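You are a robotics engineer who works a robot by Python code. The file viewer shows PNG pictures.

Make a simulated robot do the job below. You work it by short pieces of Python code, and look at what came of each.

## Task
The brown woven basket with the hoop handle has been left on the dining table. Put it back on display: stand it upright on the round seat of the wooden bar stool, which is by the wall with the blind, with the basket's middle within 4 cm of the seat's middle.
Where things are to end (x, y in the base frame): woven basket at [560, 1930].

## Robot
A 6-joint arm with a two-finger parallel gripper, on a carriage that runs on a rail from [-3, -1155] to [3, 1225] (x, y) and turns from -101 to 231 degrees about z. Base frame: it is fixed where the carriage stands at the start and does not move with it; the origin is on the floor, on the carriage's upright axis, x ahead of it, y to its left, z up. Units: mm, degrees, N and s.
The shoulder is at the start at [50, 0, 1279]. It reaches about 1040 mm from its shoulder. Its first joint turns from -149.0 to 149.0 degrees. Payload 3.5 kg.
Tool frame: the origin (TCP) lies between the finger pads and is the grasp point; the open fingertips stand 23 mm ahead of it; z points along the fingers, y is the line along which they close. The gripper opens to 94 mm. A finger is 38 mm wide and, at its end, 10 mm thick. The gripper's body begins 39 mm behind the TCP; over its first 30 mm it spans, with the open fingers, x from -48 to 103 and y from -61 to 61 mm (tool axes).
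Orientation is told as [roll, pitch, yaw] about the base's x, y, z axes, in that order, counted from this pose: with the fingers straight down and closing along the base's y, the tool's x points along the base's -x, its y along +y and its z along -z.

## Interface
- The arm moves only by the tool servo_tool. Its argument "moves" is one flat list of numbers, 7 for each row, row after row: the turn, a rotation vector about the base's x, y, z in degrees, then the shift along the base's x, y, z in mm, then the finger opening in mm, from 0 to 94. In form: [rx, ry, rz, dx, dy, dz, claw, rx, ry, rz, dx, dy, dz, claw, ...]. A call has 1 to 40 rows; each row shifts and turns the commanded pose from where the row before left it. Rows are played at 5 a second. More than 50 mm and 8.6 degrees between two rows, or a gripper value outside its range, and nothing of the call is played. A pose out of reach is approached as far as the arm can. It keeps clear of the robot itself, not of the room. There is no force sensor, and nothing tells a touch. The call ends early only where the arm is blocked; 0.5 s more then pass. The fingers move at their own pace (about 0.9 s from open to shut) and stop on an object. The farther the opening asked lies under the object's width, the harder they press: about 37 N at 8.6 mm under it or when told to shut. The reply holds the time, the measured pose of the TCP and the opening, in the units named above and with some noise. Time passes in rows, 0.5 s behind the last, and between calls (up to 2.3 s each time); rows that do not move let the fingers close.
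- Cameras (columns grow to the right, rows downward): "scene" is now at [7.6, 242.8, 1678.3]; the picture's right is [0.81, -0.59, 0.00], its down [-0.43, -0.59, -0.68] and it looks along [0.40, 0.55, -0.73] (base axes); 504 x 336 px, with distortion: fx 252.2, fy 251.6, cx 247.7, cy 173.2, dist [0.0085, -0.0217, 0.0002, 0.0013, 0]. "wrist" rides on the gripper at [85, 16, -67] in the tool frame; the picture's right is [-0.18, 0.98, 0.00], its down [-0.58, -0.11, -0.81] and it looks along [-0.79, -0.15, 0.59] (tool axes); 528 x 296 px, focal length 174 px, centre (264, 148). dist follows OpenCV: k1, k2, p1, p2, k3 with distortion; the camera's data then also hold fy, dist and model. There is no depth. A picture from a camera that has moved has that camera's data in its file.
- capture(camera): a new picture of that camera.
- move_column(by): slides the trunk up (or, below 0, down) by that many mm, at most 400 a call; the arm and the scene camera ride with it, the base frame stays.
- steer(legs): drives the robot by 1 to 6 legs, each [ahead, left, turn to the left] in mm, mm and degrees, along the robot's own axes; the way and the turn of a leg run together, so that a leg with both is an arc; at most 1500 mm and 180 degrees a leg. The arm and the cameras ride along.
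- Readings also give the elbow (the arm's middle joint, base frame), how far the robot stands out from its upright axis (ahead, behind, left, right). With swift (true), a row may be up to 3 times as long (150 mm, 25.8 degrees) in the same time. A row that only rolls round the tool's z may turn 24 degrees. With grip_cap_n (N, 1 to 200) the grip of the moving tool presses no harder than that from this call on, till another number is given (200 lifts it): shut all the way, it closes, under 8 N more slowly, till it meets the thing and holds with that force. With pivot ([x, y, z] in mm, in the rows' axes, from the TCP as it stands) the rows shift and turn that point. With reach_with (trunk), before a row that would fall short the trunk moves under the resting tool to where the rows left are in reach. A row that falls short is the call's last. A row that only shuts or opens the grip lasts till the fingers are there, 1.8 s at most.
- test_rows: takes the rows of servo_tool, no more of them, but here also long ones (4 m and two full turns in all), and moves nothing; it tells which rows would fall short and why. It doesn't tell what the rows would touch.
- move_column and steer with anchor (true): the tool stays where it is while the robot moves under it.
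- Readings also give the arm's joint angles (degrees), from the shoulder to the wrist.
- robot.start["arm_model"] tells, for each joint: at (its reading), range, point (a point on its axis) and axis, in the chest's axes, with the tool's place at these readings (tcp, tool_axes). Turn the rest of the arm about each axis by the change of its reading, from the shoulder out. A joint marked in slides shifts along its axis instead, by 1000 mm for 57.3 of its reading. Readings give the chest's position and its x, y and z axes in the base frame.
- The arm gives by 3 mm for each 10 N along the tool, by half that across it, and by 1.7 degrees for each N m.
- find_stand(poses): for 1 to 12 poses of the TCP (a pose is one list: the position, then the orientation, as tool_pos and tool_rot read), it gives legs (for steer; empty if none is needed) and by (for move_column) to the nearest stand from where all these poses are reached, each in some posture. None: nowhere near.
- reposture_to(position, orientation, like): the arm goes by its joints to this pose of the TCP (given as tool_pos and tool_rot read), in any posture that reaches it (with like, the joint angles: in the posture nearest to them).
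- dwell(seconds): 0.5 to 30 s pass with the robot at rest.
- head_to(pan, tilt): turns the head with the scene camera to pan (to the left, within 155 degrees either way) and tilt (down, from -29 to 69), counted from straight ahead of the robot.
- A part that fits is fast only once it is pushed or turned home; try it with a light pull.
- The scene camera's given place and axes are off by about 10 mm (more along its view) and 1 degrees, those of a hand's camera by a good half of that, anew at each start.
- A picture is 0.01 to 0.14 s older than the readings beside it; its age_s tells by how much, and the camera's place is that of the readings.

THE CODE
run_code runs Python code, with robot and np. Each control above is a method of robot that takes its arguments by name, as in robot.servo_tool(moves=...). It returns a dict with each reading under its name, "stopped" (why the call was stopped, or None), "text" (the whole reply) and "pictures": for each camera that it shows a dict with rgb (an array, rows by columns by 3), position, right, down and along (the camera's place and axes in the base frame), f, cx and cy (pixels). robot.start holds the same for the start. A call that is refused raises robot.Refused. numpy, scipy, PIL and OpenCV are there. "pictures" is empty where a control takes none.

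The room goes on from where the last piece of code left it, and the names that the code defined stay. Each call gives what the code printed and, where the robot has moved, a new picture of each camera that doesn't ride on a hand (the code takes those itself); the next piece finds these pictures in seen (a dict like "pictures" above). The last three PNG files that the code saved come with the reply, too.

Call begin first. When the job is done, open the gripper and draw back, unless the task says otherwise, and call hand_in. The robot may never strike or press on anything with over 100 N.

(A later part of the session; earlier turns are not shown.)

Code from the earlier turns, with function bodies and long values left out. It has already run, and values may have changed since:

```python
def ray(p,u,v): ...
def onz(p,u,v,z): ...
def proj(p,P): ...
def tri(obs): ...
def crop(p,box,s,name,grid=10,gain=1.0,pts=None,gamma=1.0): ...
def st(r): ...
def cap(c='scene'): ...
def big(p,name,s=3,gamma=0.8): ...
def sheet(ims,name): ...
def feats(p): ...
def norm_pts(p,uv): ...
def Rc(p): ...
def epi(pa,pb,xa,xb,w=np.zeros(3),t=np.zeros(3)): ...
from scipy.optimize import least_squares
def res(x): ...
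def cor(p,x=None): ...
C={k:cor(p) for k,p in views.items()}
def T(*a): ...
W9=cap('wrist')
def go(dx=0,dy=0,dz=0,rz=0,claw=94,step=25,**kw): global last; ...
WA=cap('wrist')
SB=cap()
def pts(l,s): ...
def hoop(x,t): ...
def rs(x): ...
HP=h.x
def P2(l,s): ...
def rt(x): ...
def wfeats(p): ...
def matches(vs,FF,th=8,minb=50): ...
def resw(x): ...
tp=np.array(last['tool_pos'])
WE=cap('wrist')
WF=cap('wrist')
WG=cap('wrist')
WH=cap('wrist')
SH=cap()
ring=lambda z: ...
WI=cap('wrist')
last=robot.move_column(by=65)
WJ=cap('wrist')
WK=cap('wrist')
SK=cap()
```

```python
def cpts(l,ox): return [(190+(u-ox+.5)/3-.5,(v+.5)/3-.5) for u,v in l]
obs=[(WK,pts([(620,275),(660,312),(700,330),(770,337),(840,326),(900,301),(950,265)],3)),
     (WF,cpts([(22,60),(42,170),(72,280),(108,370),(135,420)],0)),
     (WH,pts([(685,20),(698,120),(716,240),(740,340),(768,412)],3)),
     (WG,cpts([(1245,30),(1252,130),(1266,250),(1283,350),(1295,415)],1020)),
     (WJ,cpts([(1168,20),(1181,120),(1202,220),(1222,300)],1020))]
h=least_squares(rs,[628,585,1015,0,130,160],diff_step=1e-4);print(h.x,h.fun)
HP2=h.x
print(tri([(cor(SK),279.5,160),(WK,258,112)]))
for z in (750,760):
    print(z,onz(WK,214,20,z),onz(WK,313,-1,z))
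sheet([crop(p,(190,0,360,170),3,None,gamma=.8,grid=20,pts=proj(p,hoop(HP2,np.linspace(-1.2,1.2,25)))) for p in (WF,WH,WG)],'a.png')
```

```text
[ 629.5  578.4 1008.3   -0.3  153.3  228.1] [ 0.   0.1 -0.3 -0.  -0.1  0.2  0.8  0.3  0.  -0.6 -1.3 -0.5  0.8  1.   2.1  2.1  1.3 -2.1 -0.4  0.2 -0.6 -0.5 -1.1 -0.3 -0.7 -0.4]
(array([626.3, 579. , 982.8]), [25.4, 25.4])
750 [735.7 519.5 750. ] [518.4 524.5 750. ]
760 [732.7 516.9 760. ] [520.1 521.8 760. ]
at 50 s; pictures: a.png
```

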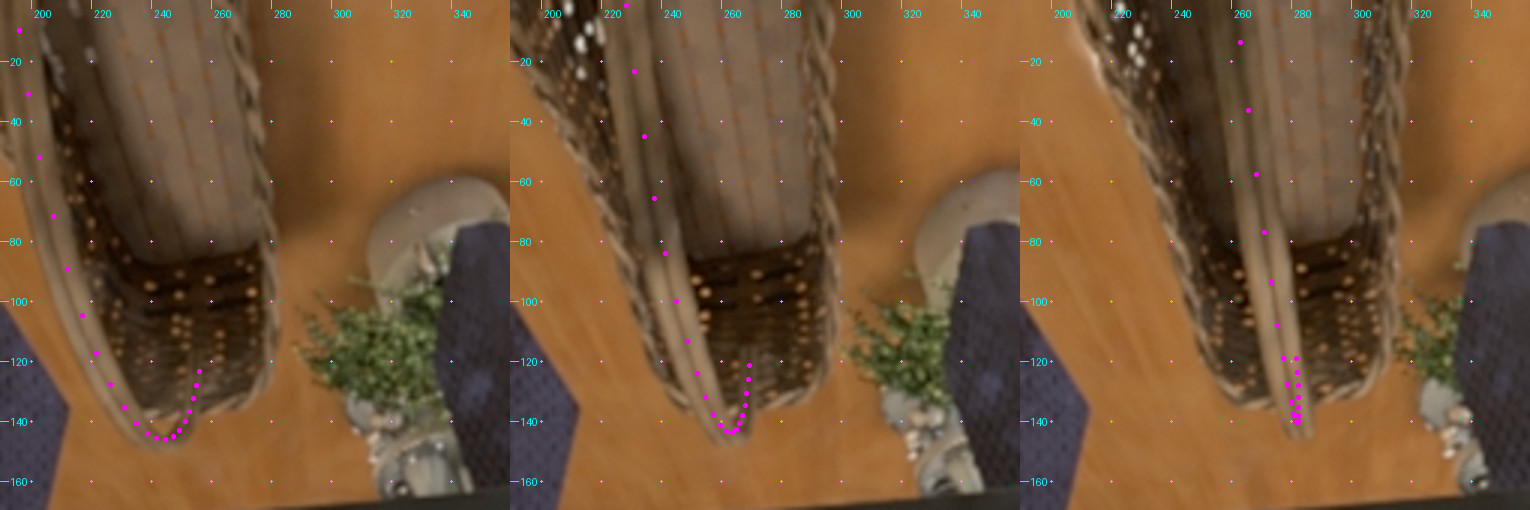

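```python
tp=np.array(last['tool_pos'])
go(dx=627-tp[0],dy=579-tp[1],rz=-last['tool_rot'][2])
L=[cap('wrist')]
last=robot.move_column(by=-50); st(last); last=robot.dwell(seconds=0.7); L.append(cap('wrist'))
last=robot.move_column(by=-40); st(last); last=robot.dwell(seconds=0.7); L.append(cap('wrist'))
sheet([crop(p,(190,0,360,170),3,None,gamma=.8,grid=20,pts=proj(p,hoop(HP2,np.linspace(-1.2,1.2,25)))) for p in L],'a.png')
```

```text
{'stopped': None, 'clock': 54.0, 'tool_pos': [626.2, 577.8, 1147.3], 'tool_rot': [-0.3, 0.2, 0.2], 'width': 94.0, 'joint angles': [0.8, 0.0, 5.0, 5.0, -0.2, -90.2, -1.6], 'robot x, y, heading': [3.2, 589.3, -0.8], 'trunk travel left (down, up)': [-844.0, 126.0], 'stands out': [674.0, 287.0, 845.0, 1957.0]}
{'stopped': None, 'clock': 55.1, 'tool_pos': [627.0, 578.4, 1097.6], 'tool_rot': [-0.1, 0.2, 0.5], 'width': 94.0, 'joint angles': [0.8, 0.0, 5.0, 5.0, -0.1, -90.2, -1.8], 'robot x, y, heading': [3.2, 589.3, -0.8], 'trunk travel left (down, up)': [-794.0, 176.0], 'stands out': [674.0, 287.0, 845.0, 1957.0]}
{'stopped': None, 'clock': 57.0, 'tool_pos': [626.3, 576.7, 1056.0], 'tool_rot': [-0.1, 0.2, 0.5], 'width': 94.0, 'joint angles': [0.8, 0.0, 5.0, 5.0, -0.1, -90.2, -1.8], 'robot x, y, heading': [3.2, 589.3, -0.8], 'trunk travel left (down, up)': [-754.0, 216.0], 'stands out': [674.0, 287.0, 845.0, 1957.0]}
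at 58 s; pictures: scene, a.png
```

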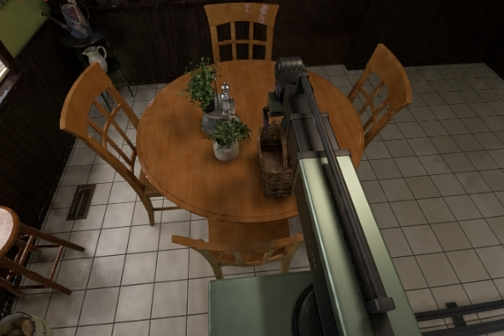

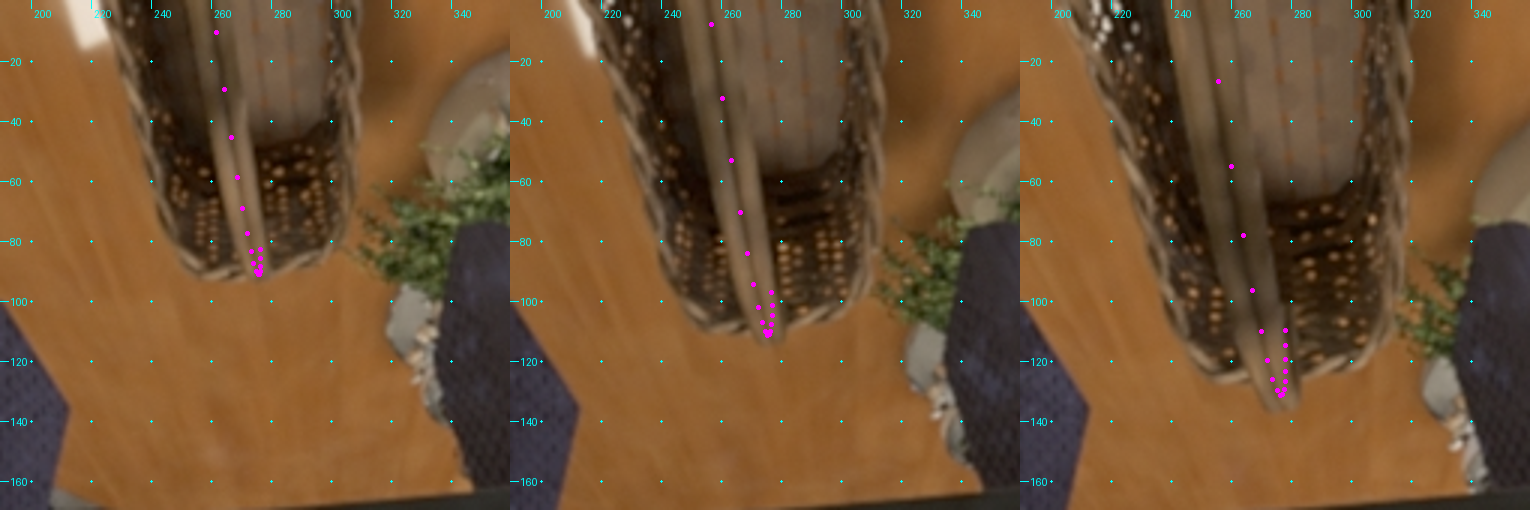

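```python
last=robot.move_column(by=-50); st(last); last=robot.dwell(seconds=0.7); st(last); WL=cap('wrist'); SL=cap()
crop(WL,(100,0,440,220),4,'a.png',gamma=.8,grid=20,pts=proj(WL,hoop(HP2,np.linspace(-1.2,1.2,25))))
crop(SL,(230,70,320,210),7,'b.png',gamma=.7)
```

```text
{'stopped': None, 'clock': 58.8, 'tool_pos': [625.6, 577.6, 1006.4], 'tool_rot': [-0.1, 0.2, 0.5], 'width': 94.0, 'joint angles': [0.8, 0.0, 5.0, 5.0, -0.1, -90.2, -1.8], 'robot x, y, heading': [3.2, 589.3, -0.8], 'trunk travel left (down, up)': [-704.0, 266.0], 'stands out': [674.0, 287.0, 845.0, 1957.0]}
{'stopped': None, 'clock': 59.5, 'tool_pos': [625.7, 577.6, 1006.5], 'tool_rot': [-0.1, 0.2, 0.5], 'width': 94.0, 'joint angles': [0.8, 0.0, 5.0, 5.0, -0.1, -90.2, -1.8], 'robot x, y, heading': [3.2, 589.3, -0.8], 'trunk travel left (down, up)': [-704.0, 266.0], 'stands out': [674.0, 287.0, 845.0, 1957.0]}
at 60 s; pictures: scene, a.png, b.png
```

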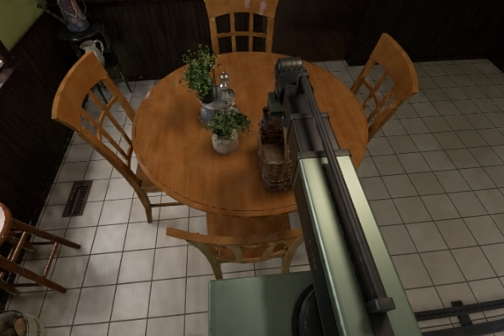

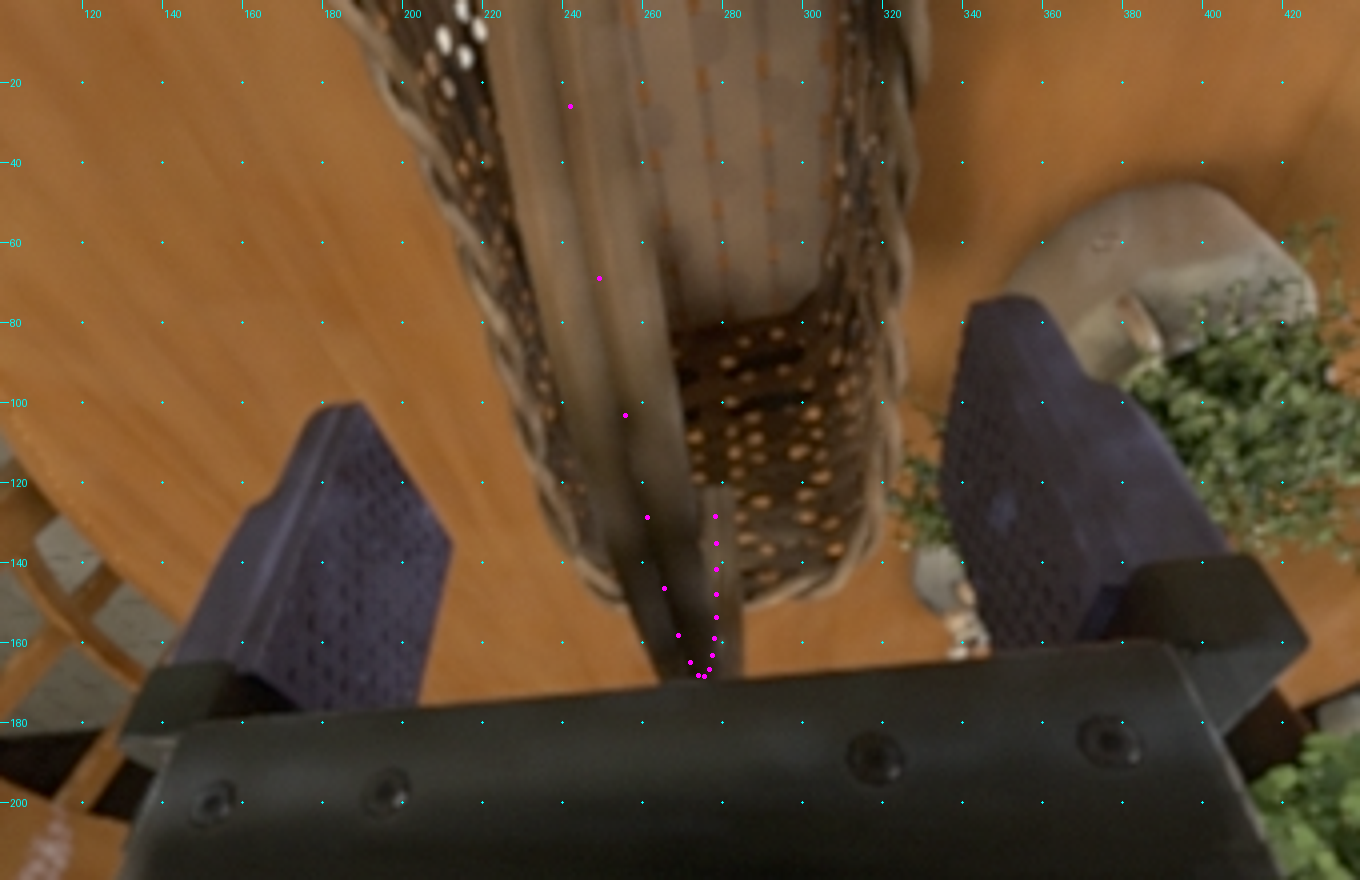

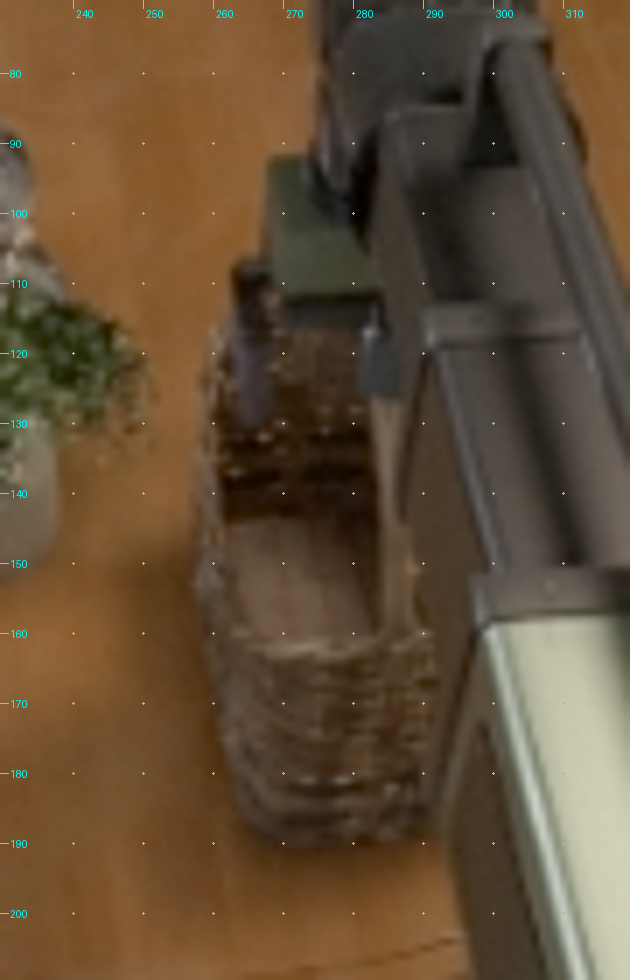

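```python
rows=[]
for c in (80,65,50,40,32,26,22,18,14,10,5,0,0,0): rows+=[0,0,0,0,-1.5/14,0,c]
last=robot.servo_tool(moves=rows); st(last)
WM=cap('wrist'); SM=cap(); G0=last
crop(WM,(100,0,440,220),4,'a.png',gamma=.8,grid=20)
```

```text
{'stopped': None, 'clock': 64.9, 'tool_pos': [626.2, 576.6, 1006.9], 'tool_rot': [-0.2, 0.2, 0.6], 'width': 9.3, 'joint angles': [0.9, 0.0, 5.0, 5.0, -0.2, -90.2, -2.0], 'robot x, y, heading': [3.2, 589.3, -0.8], 'trunk travel left (down, up)': [-704.0, 266.0], 'stands out': [674.0, 287.0, 845.0, 1957.0]}
at 65 s; pictures: scene, a.png
```

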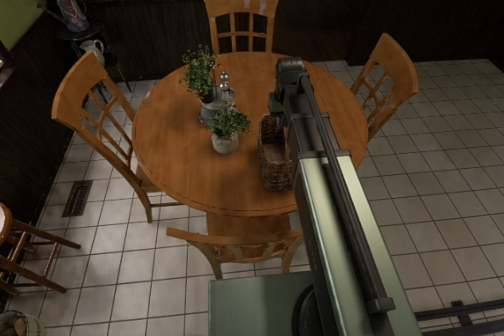

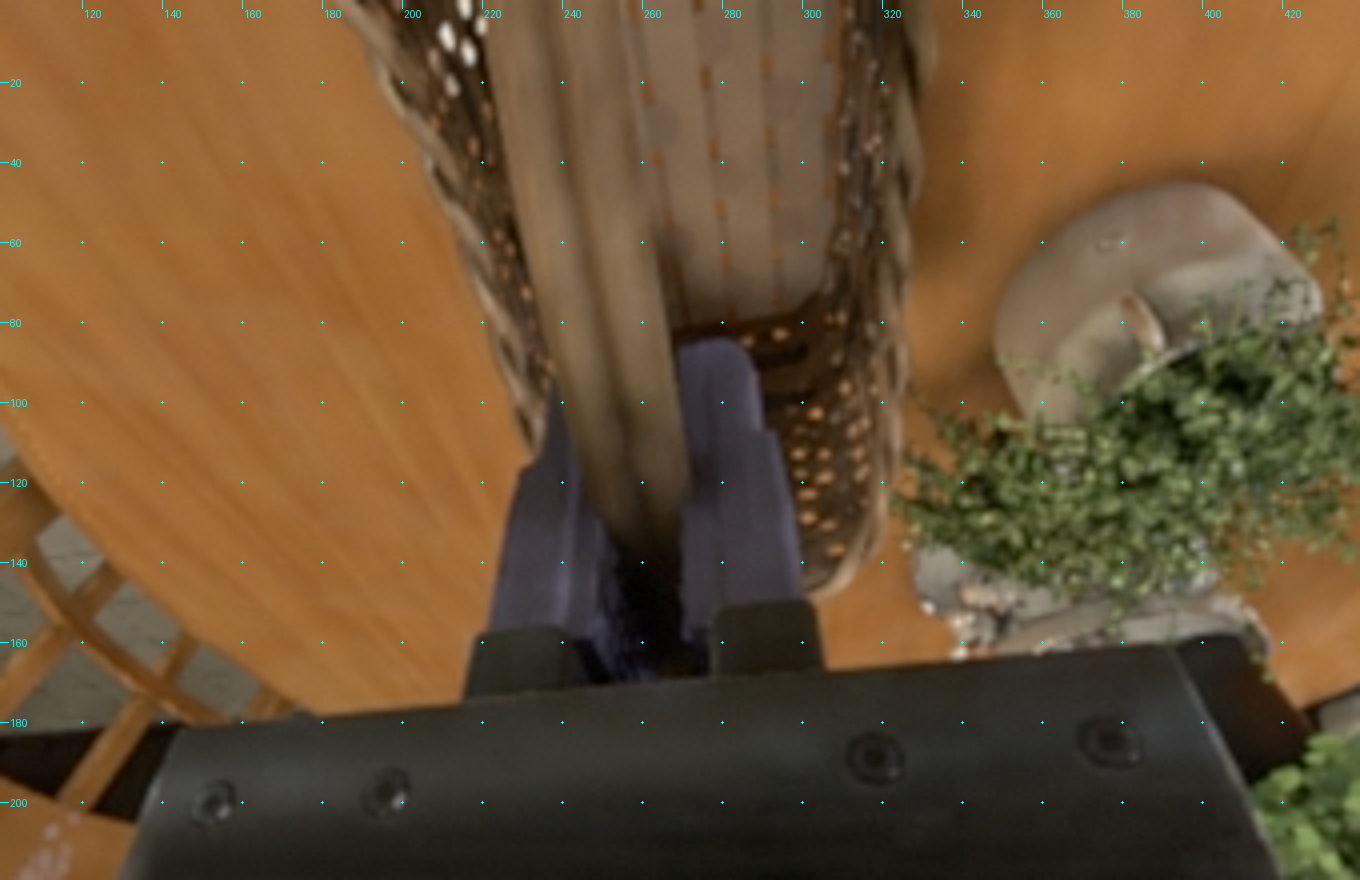

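```python
last=robot.move_column(by=30); st(last); last=robot.dwell(seconds=1); st(last)
WN=cap('wrist'); SN=cap()
sheet([crop(p,(160,0,360,190),4,None,gamma=.8,grid=20) for p in (WM,WN)],'a.png')
sheet([crop(p,(230,70,320,210),6,None,gamma=.7) for p in (SM,SN)],'b.png')
```

```text
{'stopped': None, 'clock': 65.7, 'tool_pos': [626.9, 576.0, 1037.9], 'tool_rot': [-0.2, 0.2, 0.6], 'width': 9.3, 'joint angles': [0.9, 0.0, 5.1, 5.1, -0.2, -90.2, -2.0], 'robot x, y, heading': [3.2, 589.3, -0.8], 'trunk travel left (down, up)': [-734.0, 236.0], 'stands out': [674.0, 287.0, 845.0, 1957.0]}
{'stopped': None, 'clock': 66.7, 'tool_pos': [627.3, 575.3, 1037.5], 'tool_rot': [-0.2, 0.2, 0.6], 'width': 9.3, 'joint angles': [0.9, 0.0, 5.1, 5.1, -0.2, -90.2, -2.0], 'robot x, y, heading': [3.2, 589.3, -0.8], 'trunk travel left (down, up)': [-734.0, 236.0], 'stands out': [674.0, 287.0, 845.0, 1957.0]}
at 67 s; pictures: scene, a.png, b.png
```

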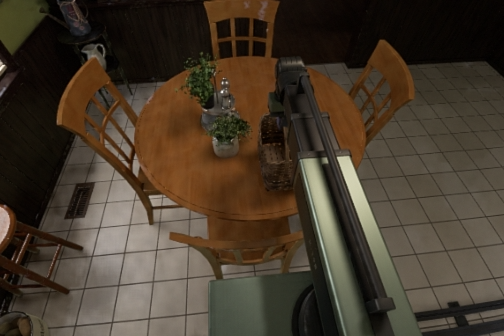

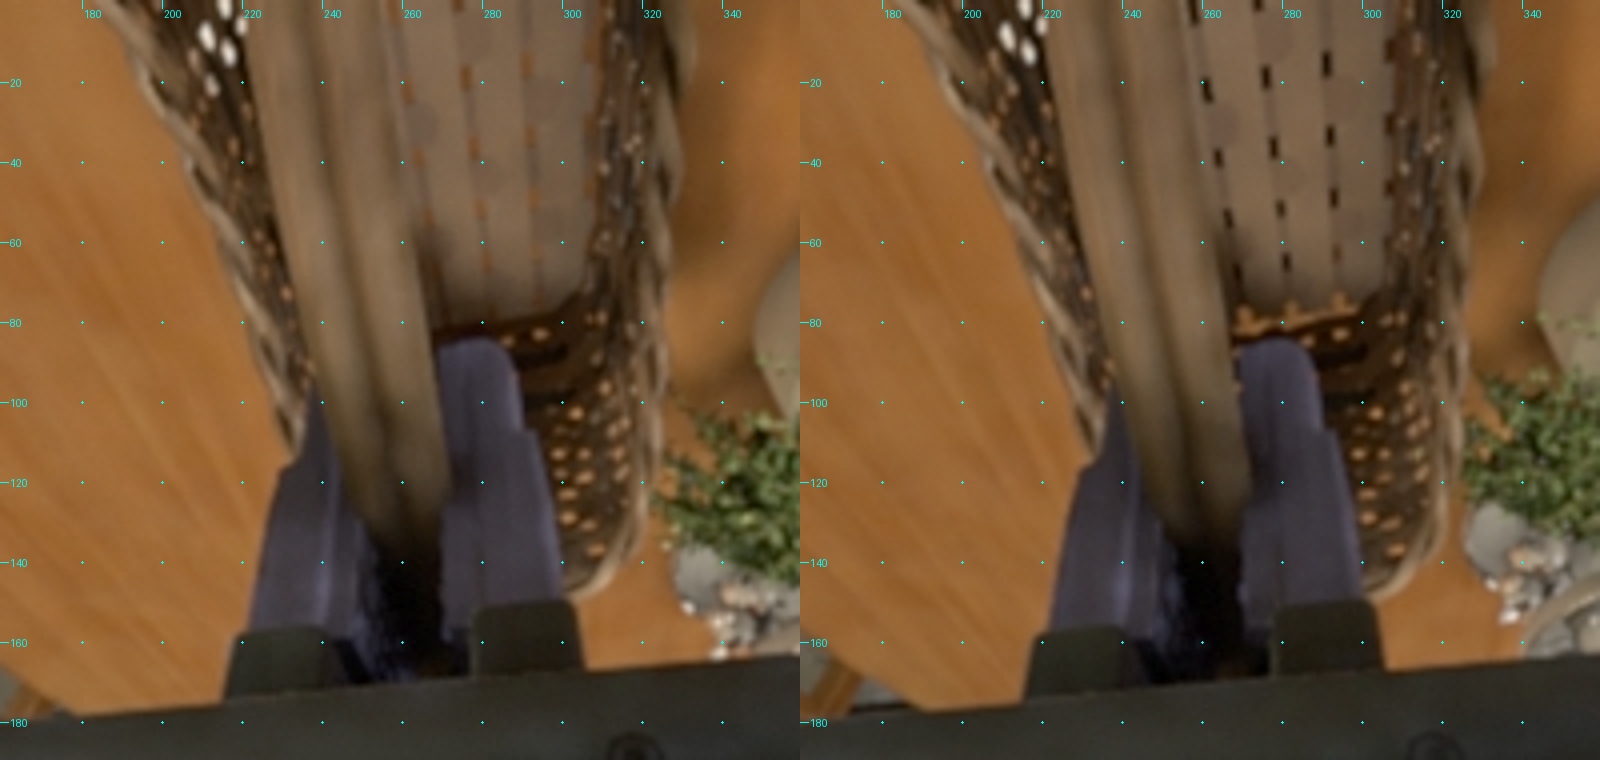

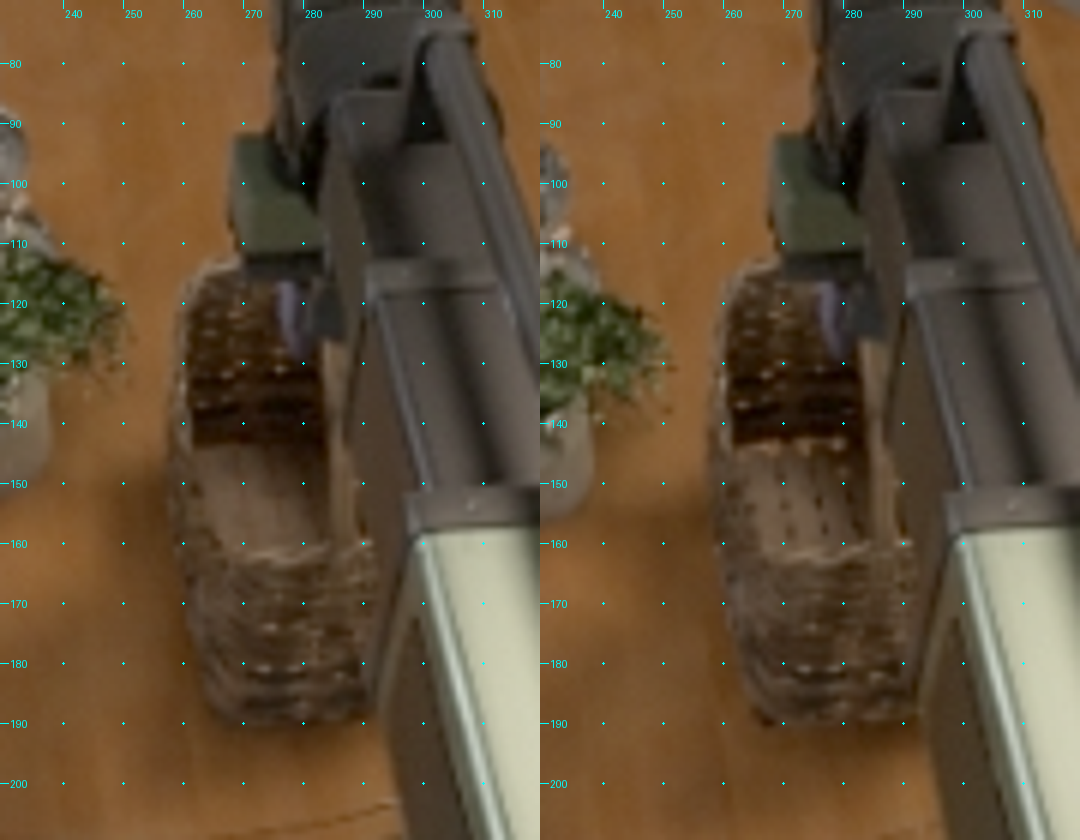

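```python
last=robot.move_column(by=110); st(last)
last=robot.move_column(by=115); st(last)
go(dx=-100,claw=0,step=12)
WO=cap('wrist'); SO=cap()
big(WO,'a.png',2); big(SO,'b.png',2)
print(robot.find_stand(poses=[[560,1930,1260,0,0,0],[560,1930,800,0,0,0]]))
```

```text
{'stopped': None, 'clock': 68.5, 'tool_pos': [626.1, 575.5, 1147.7], 'tool_rot': [-0.2, 0.2, 0.6], 'width': 9.3, 'joint angles': [0.9, 0.0, 5.0, 5.0, -0.2, -90.2, -2.0], 'robot x, y, heading': [3.2, 589.3, -0.8], 'trunk travel left (down, up)': [-844.0, 126.0], 'stands out': [674.0, 287.0, 845.0, 1957.0]}
{'stopped': None, 'clock': 70.1, 'tool_pos': [626.1, 575.5, 1262.6], 'tool_rot': [-0.2, 0.2, 0.6], 'width': 9.3, 'joint angles': [0.9, 0.0, 5.1, 5.1, -0.2, -90.2, -2.0], 'robot x, y, heading': [3.2, 589.3, -0.8], 'trunk travel left (down, up)': [-959.0, 11.0], 'stands out': [674.0, 287.0, 845.0, 1957.0]}
{'stopped': None, 'clock': 72.3, 'tool_pos': [528.0, 575.1, 1261.6], 'tool_rot': [-0.2, 0.2, 0.6], 'width': 9.3, 'joint angles': [1.3, 0.0, 2.2, 2.2, -0.2, -90.2, -2.4], 'robot x, y, heading': [3.2, 589.3, -0.8], 'trunk travel left (down, up)': [-959.0, 11.0], 'stands out': [575.0, 287.0, 845.0, 1957.0]}
{'stopped': None, 'text': 'legs: None\nby: None', 'legs': None, 'by': None, 'pictures': {}}
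at 72 s; pictures: scene, a.png, b.png
```

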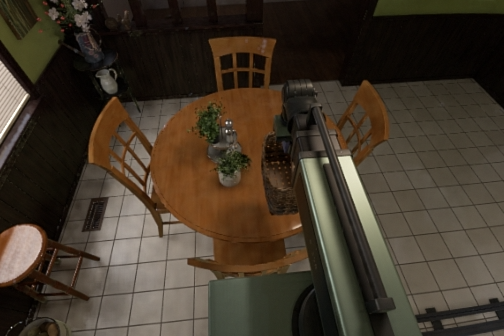

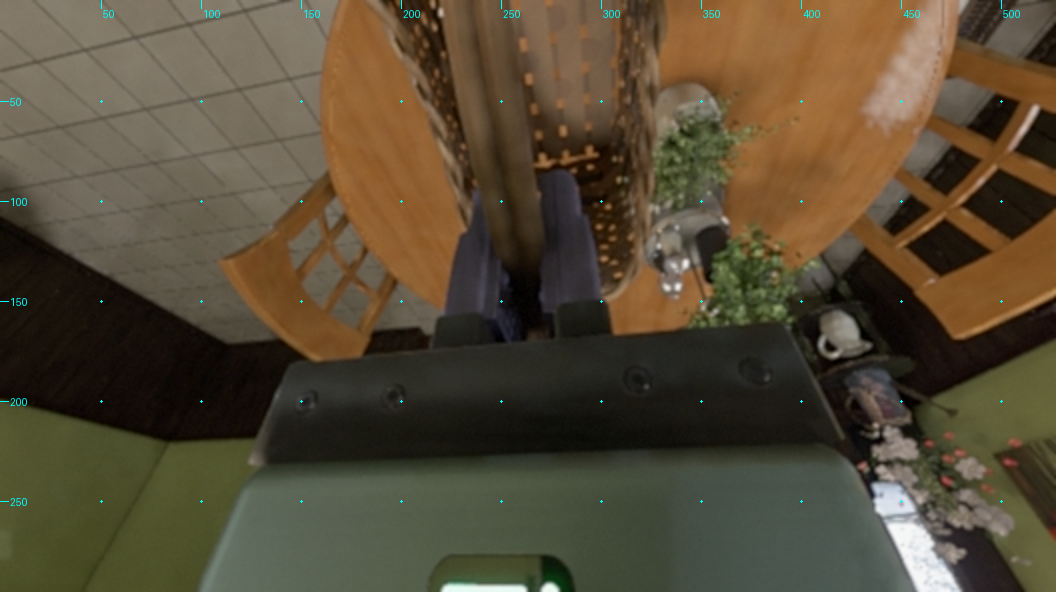

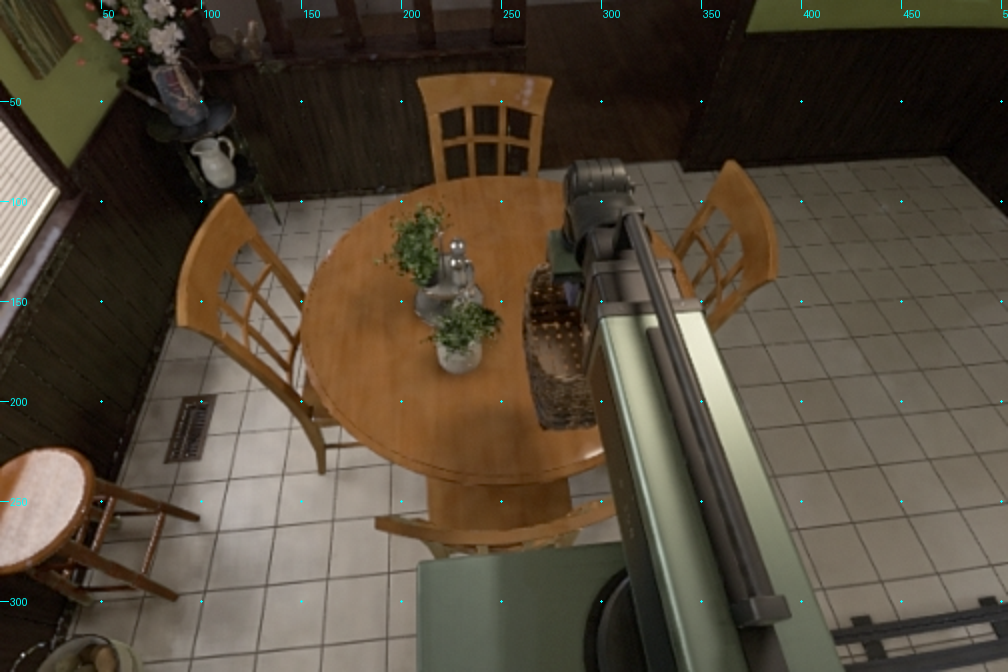

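```python
print(robot.find_stand(poses=[[560,1930,805,0,0,0]])['text'])
last=robot.steer(legs=[[0,630,0]]); st(last)
last=robot.head_to(pan=45,tilt=55)
WP=cap('wrist'); SP=cap()
tp=np.array(last['tool_pos'])
print(robot.test_rows(moves=[0,0,0,560-tp[0],1930-tp[1],0,0])['text'])
big(WP,'a.png',2); big(SP,'b.png',3)
```

```text
legs: None
by: None
{'stopped': None, 'clock': 76.2, 'tool_pos': [529.5, 1199.9, 1261.6], 'tool_rot': [-0.2, 0.2, 0.5], 'width': 9.3, 'joint angles': [1.3, 0.0, 2.2, 2.2, -0.2, -90.2, -2.4], 'robot x, y, heading': [3.0, 1218.0, -0.7], 'trunk travel left (down, up)': [-959.0, 11.0], 'stands out': [575.0, 287.0, 232.0, 2583.0]}
would fall short: row 1 (row 1: joint 2, 3 at its end (1 is at the shoulder); short by 13.0 mm and 0.0 degrees; no clear posture reaches the last pose from here; with reach_with the robot looks for a place from which the rows are in reach)
at 78 s; pictures: scene, a.png, b.png
```

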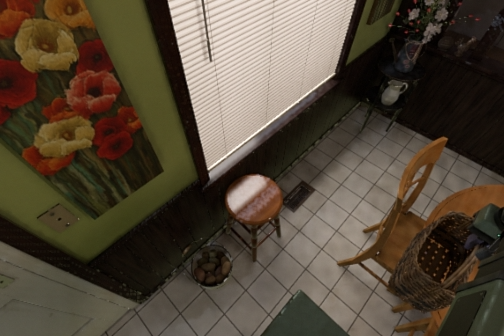

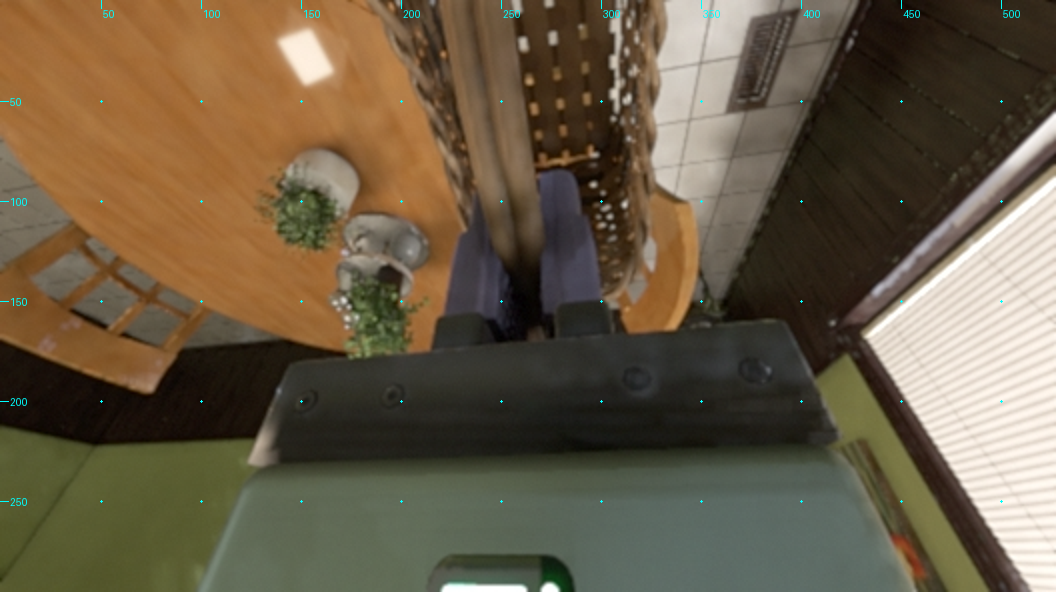

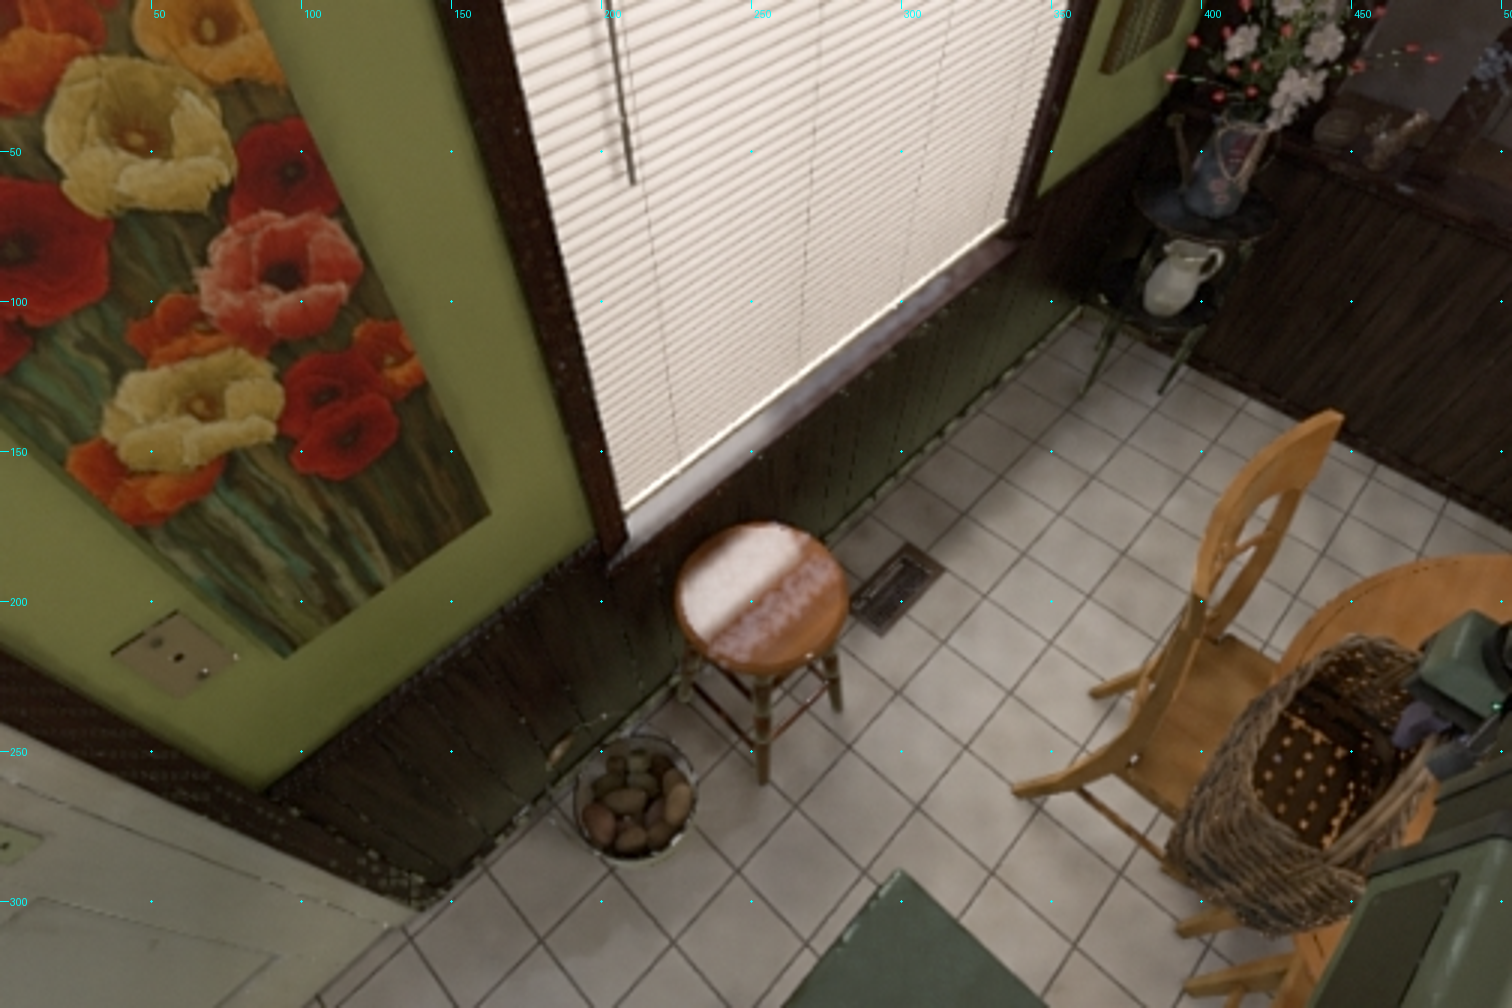

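```python
print('sill corner',tri([(C['S0'],141.5,99.5),(C['S6'],79,268),(cor(SP),202.5,189.5)]))
print('blind corner',tri([(C['S0'],147,87),(C['S6'],69,243),(cor(SP),208,170)]))
print('wall foot',onz(cor(SP),150,297,0),onz(cor(SP),300,157,0))
last=robot.steer(legs=[[0,7,0],[0,0,26],[0,0,26]]); st(last)
last=robot.head_to(pan=-5,tilt=55)
WQ=cap('wrist'); SQ=cap()
tp=np.array(last['tool_pos'])
print(robot.test_rows(moves=[0,0,-last['tool_rot'][2],562-tp[0],1930-tp[1],0,0])['text'])
big(WQ,'a.png',2); big(SQ,'b.png',3)
```

```text
sill corner (array([ 359.9, 2105.4,  682.8]), [9.2, 9.6, 0.7])
blind corner (array([ 443.7, 2145.9,  744.3]), [2.6, 3.0, 3.0])
wall foot [-222.9 2119.1    0. ] [1414.9 2126.4    0. ]
{'stopped': None, 'clock': 81.3, 'tool_pos': [339.6, 1626.1, 1263.2], 'tool_rot': [-0.2, 0.2, 52.6], 'width': 9.3, 'joint angles': [1.4, 0.0, 2.2, 2.2, -0.2, -90.2, -2.4], 'robot x, y, heading': [6.0, 1220.3, 51.4], 'trunk travel left (down, up)': [-960.0, 10.0], 'stands out': [575.0, 2104.0, 301.0, 1702.0]}
every row is in reach
at 83 s; pictures: scene, a.png, b.png
```

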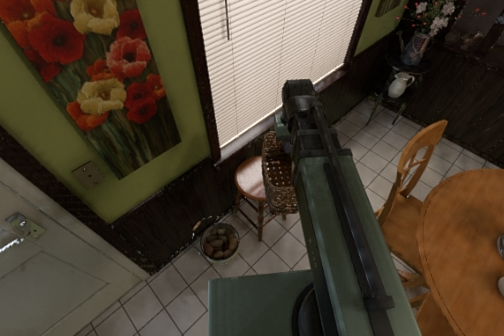

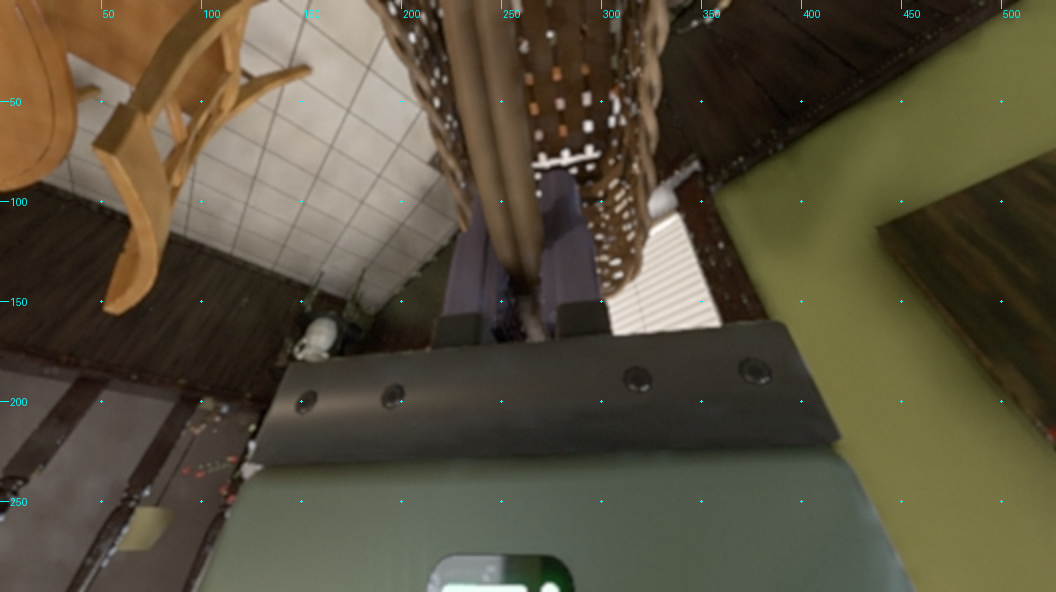

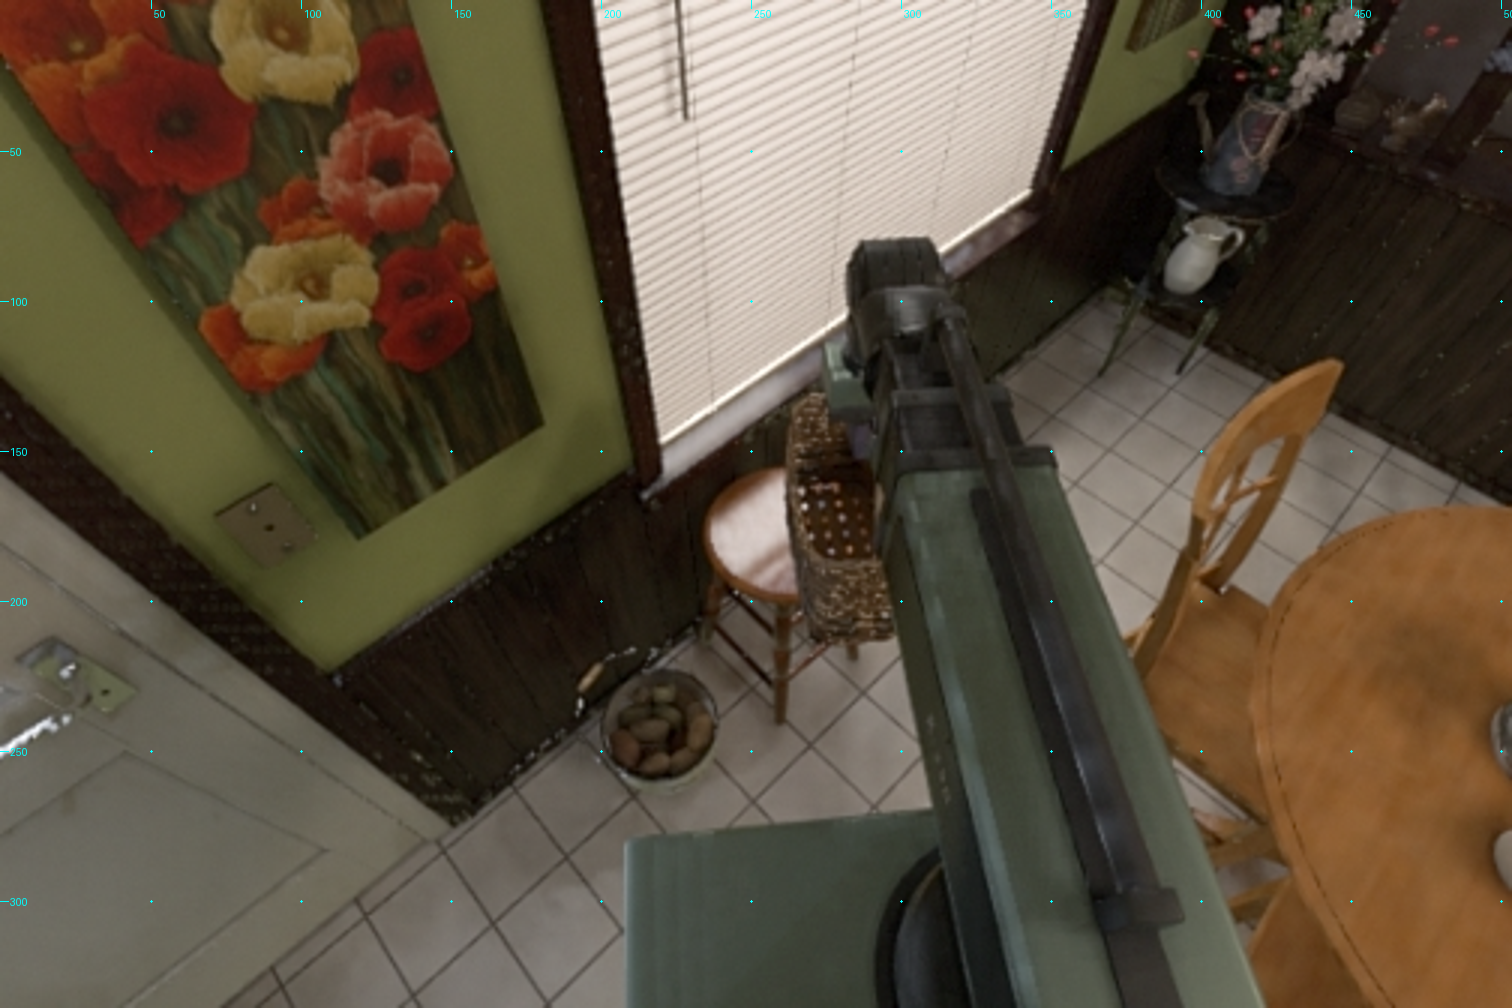

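```python
go(rz=-last['tool_rot'][2],dx=30,dy=40,claw=0,step=10)
WR=cap('wrist'); SR=cap()
last=robot.move_column(by=-150); st(last)
last=robot.move_column(by=-150); st(last); last=robot.dwell(seconds=0.5)
WS=cap('wrist'); SS=cap()
big(WR,'a.png',2); big(WS,'b.png',2); big(SS,'c.png',3)
```

```text
{'stopped': None, 'clock': 85.8, 'tool_pos': [369.4, 1666.7, 1263.1], 'tool_rot': [-0.5, 0.1, 0.2], 'width': 9.3, 'joint angles': [1.0, 0.0, 3.6, 3.6, -0.2, -90.3, 50.2], 'robot x, y, heading': [6.1, 1220.3, 51.4], 'trunk travel left (down, up)': [-960.0, 10.0], 'stands out': [631.0, 2105.0, 232.0, 1701.0]}
{'stopped': None, 'clock': 87.8, 'tool_pos': [370.4, 1668.3, 1111.9], 'tool_rot': [-0.5, 0.1, 0.2], 'width': 9.2, 'joint angles': [1.0, 0.0, 3.7, 3.7, -0.2, -90.3, 50.2], 'robot x, y, heading': [6.1, 1220.3, 51.4], 'trunk travel left (down, up)': [-810.0, 160.0], 'stands out': [632.0, 2105.0, 232.0, 1701.0]}
{'stopped': None, 'clock': 89.9, 'tool_pos': [371.3, 1666.6, 962.5], 'tool_rot': [-0.5, 0.1, 0.2], 'width': 9.2, 'joint angles': [1.0, 0.0, 3.7, 3.7, -0.2, -90.3, 50.2], 'robot x, y, heading': [6.1, 1220.3, 51.4], 'trunk travel left (down, up)': [-660.0, 310.0], 'stands out': [632.0, 2105.0, 232.0, 1701.0]}
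at 90 s; pictures: scene, a.png, b.png, c.png
```

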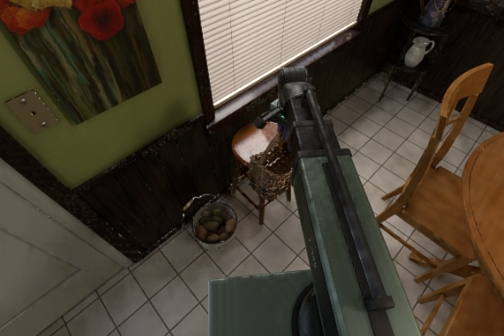

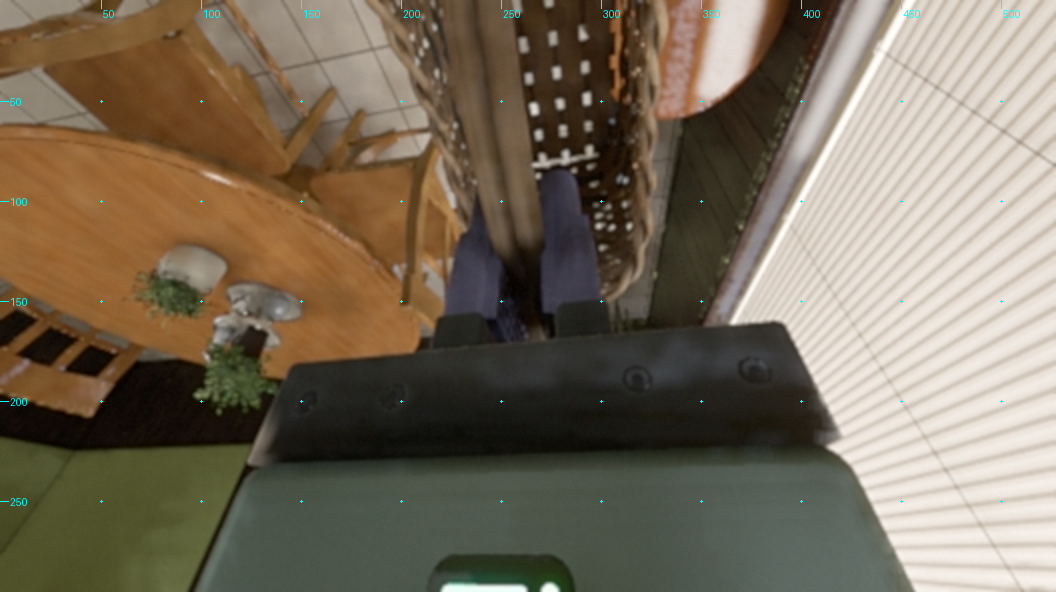

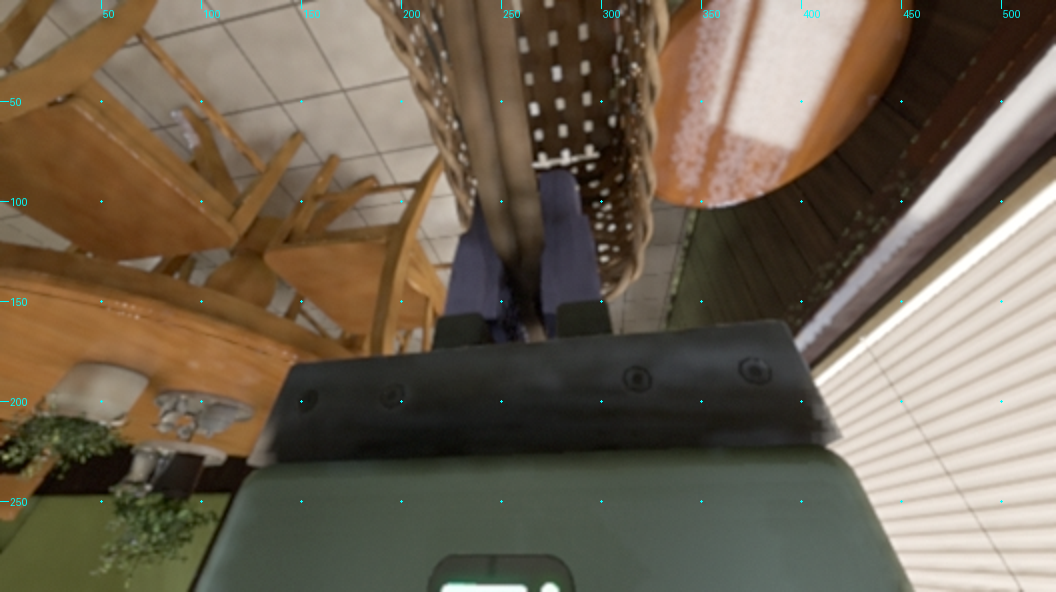

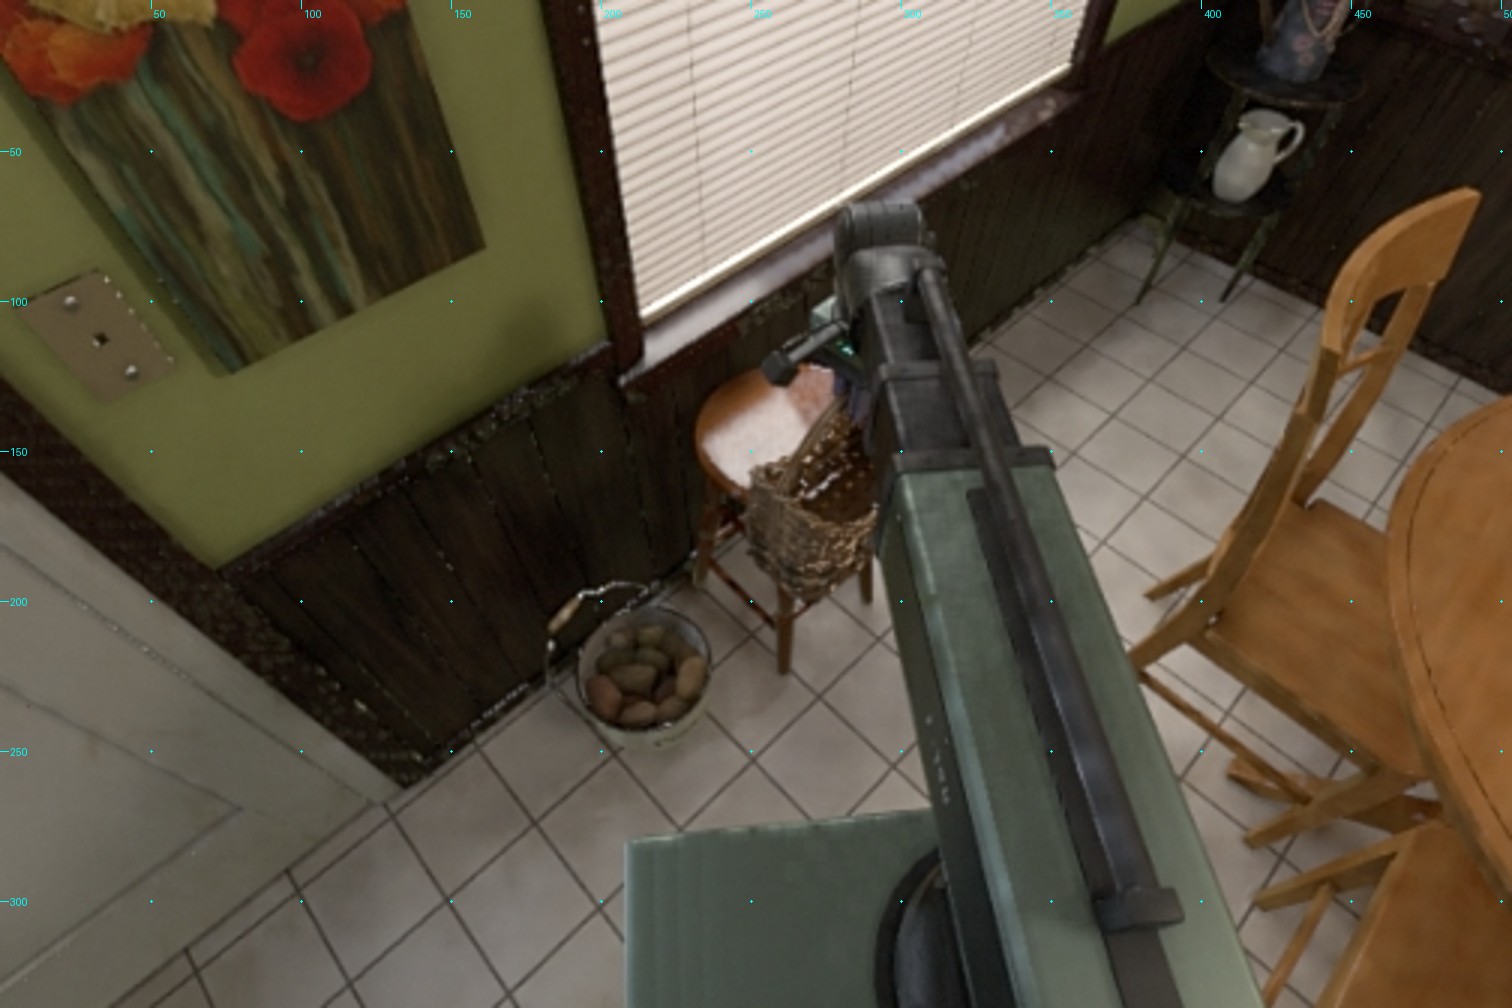

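```python
go(dx=-70,dy=-30,claw=0,step=12)
WT=cap('wrist'); ST=cap()
last=robot.move_column(by=-110); st(last); last=robot.dwell(seconds=0.5)
WU=cap('wrist'); SU=cap()
go(dx=110,dy=-60,claw=0,step=12)
WV=cap('wrist'); SV=cap()
sheet([crop(p,(320,0,480,160),5,None,gamma=.7,grid=20) for p in (WS,WT)],'a.png')
sheet([crop(p,(320,0,480,160),5,None,gamma=.7,grid=20) for p in (WU,WV)],'b.png')
crop(SV,(215,85,315,185),8,'c.png',gamma=.7)
```

```text
{'stopped': None, 'clock': 92.1, 'tool_pos': [299.3, 1634.5, 963.6], 'tool_rot': [-0.5, 0.1, 0.1], 'width': 9.3, 'joint angles': [-3.2, 0.0, 1.7, 1.7, -0.1, -90.3, 54.4], 'robot x, y, heading': [6.1, 1220.3, 51.4], 'trunk travel left (down, up)': [-660.0, 310.0], 'stands out': [563.0, 2105.0, 232.0, 1701.0]}
{'stopped': None, 'clock': 93.7, 'tool_pos': [301.4, 1636.5, 854.4], 'tool_rot': [-0.5, 0.1, 0.2], 'width': 9.2, 'joint angles': [-3.2, 0.0, 1.7, 1.7, -0.1, -90.4, 54.4], 'robot x, y, heading': [6.1, 1220.3, 51.4], 'trunk travel left (down, up)': [-550.0, 420.0], 'stands out': [564.0, 2105.0, 232.0, 1701.0]}
{'stopped': None, 'clock': 96.9, 'tool_pos': [410.5, 1573.7, 853.8], 'tool_rot': [-0.3, 0.2, -0.2], 'width': 9.3, 'joint angles': [11.6, 0.0, 2.6, 2.6, -0.1, -90.3, 40.0], 'robot x, y, heading': [6.1, 1220.3, 51.4], 'trunk travel left (down, up)': [-550.0, 420.0], 'stands out': [584.0, 2105.0, 232.0, 1701.0]}
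at 97 s; pictures: scene, a.png, b.png, c.png
```

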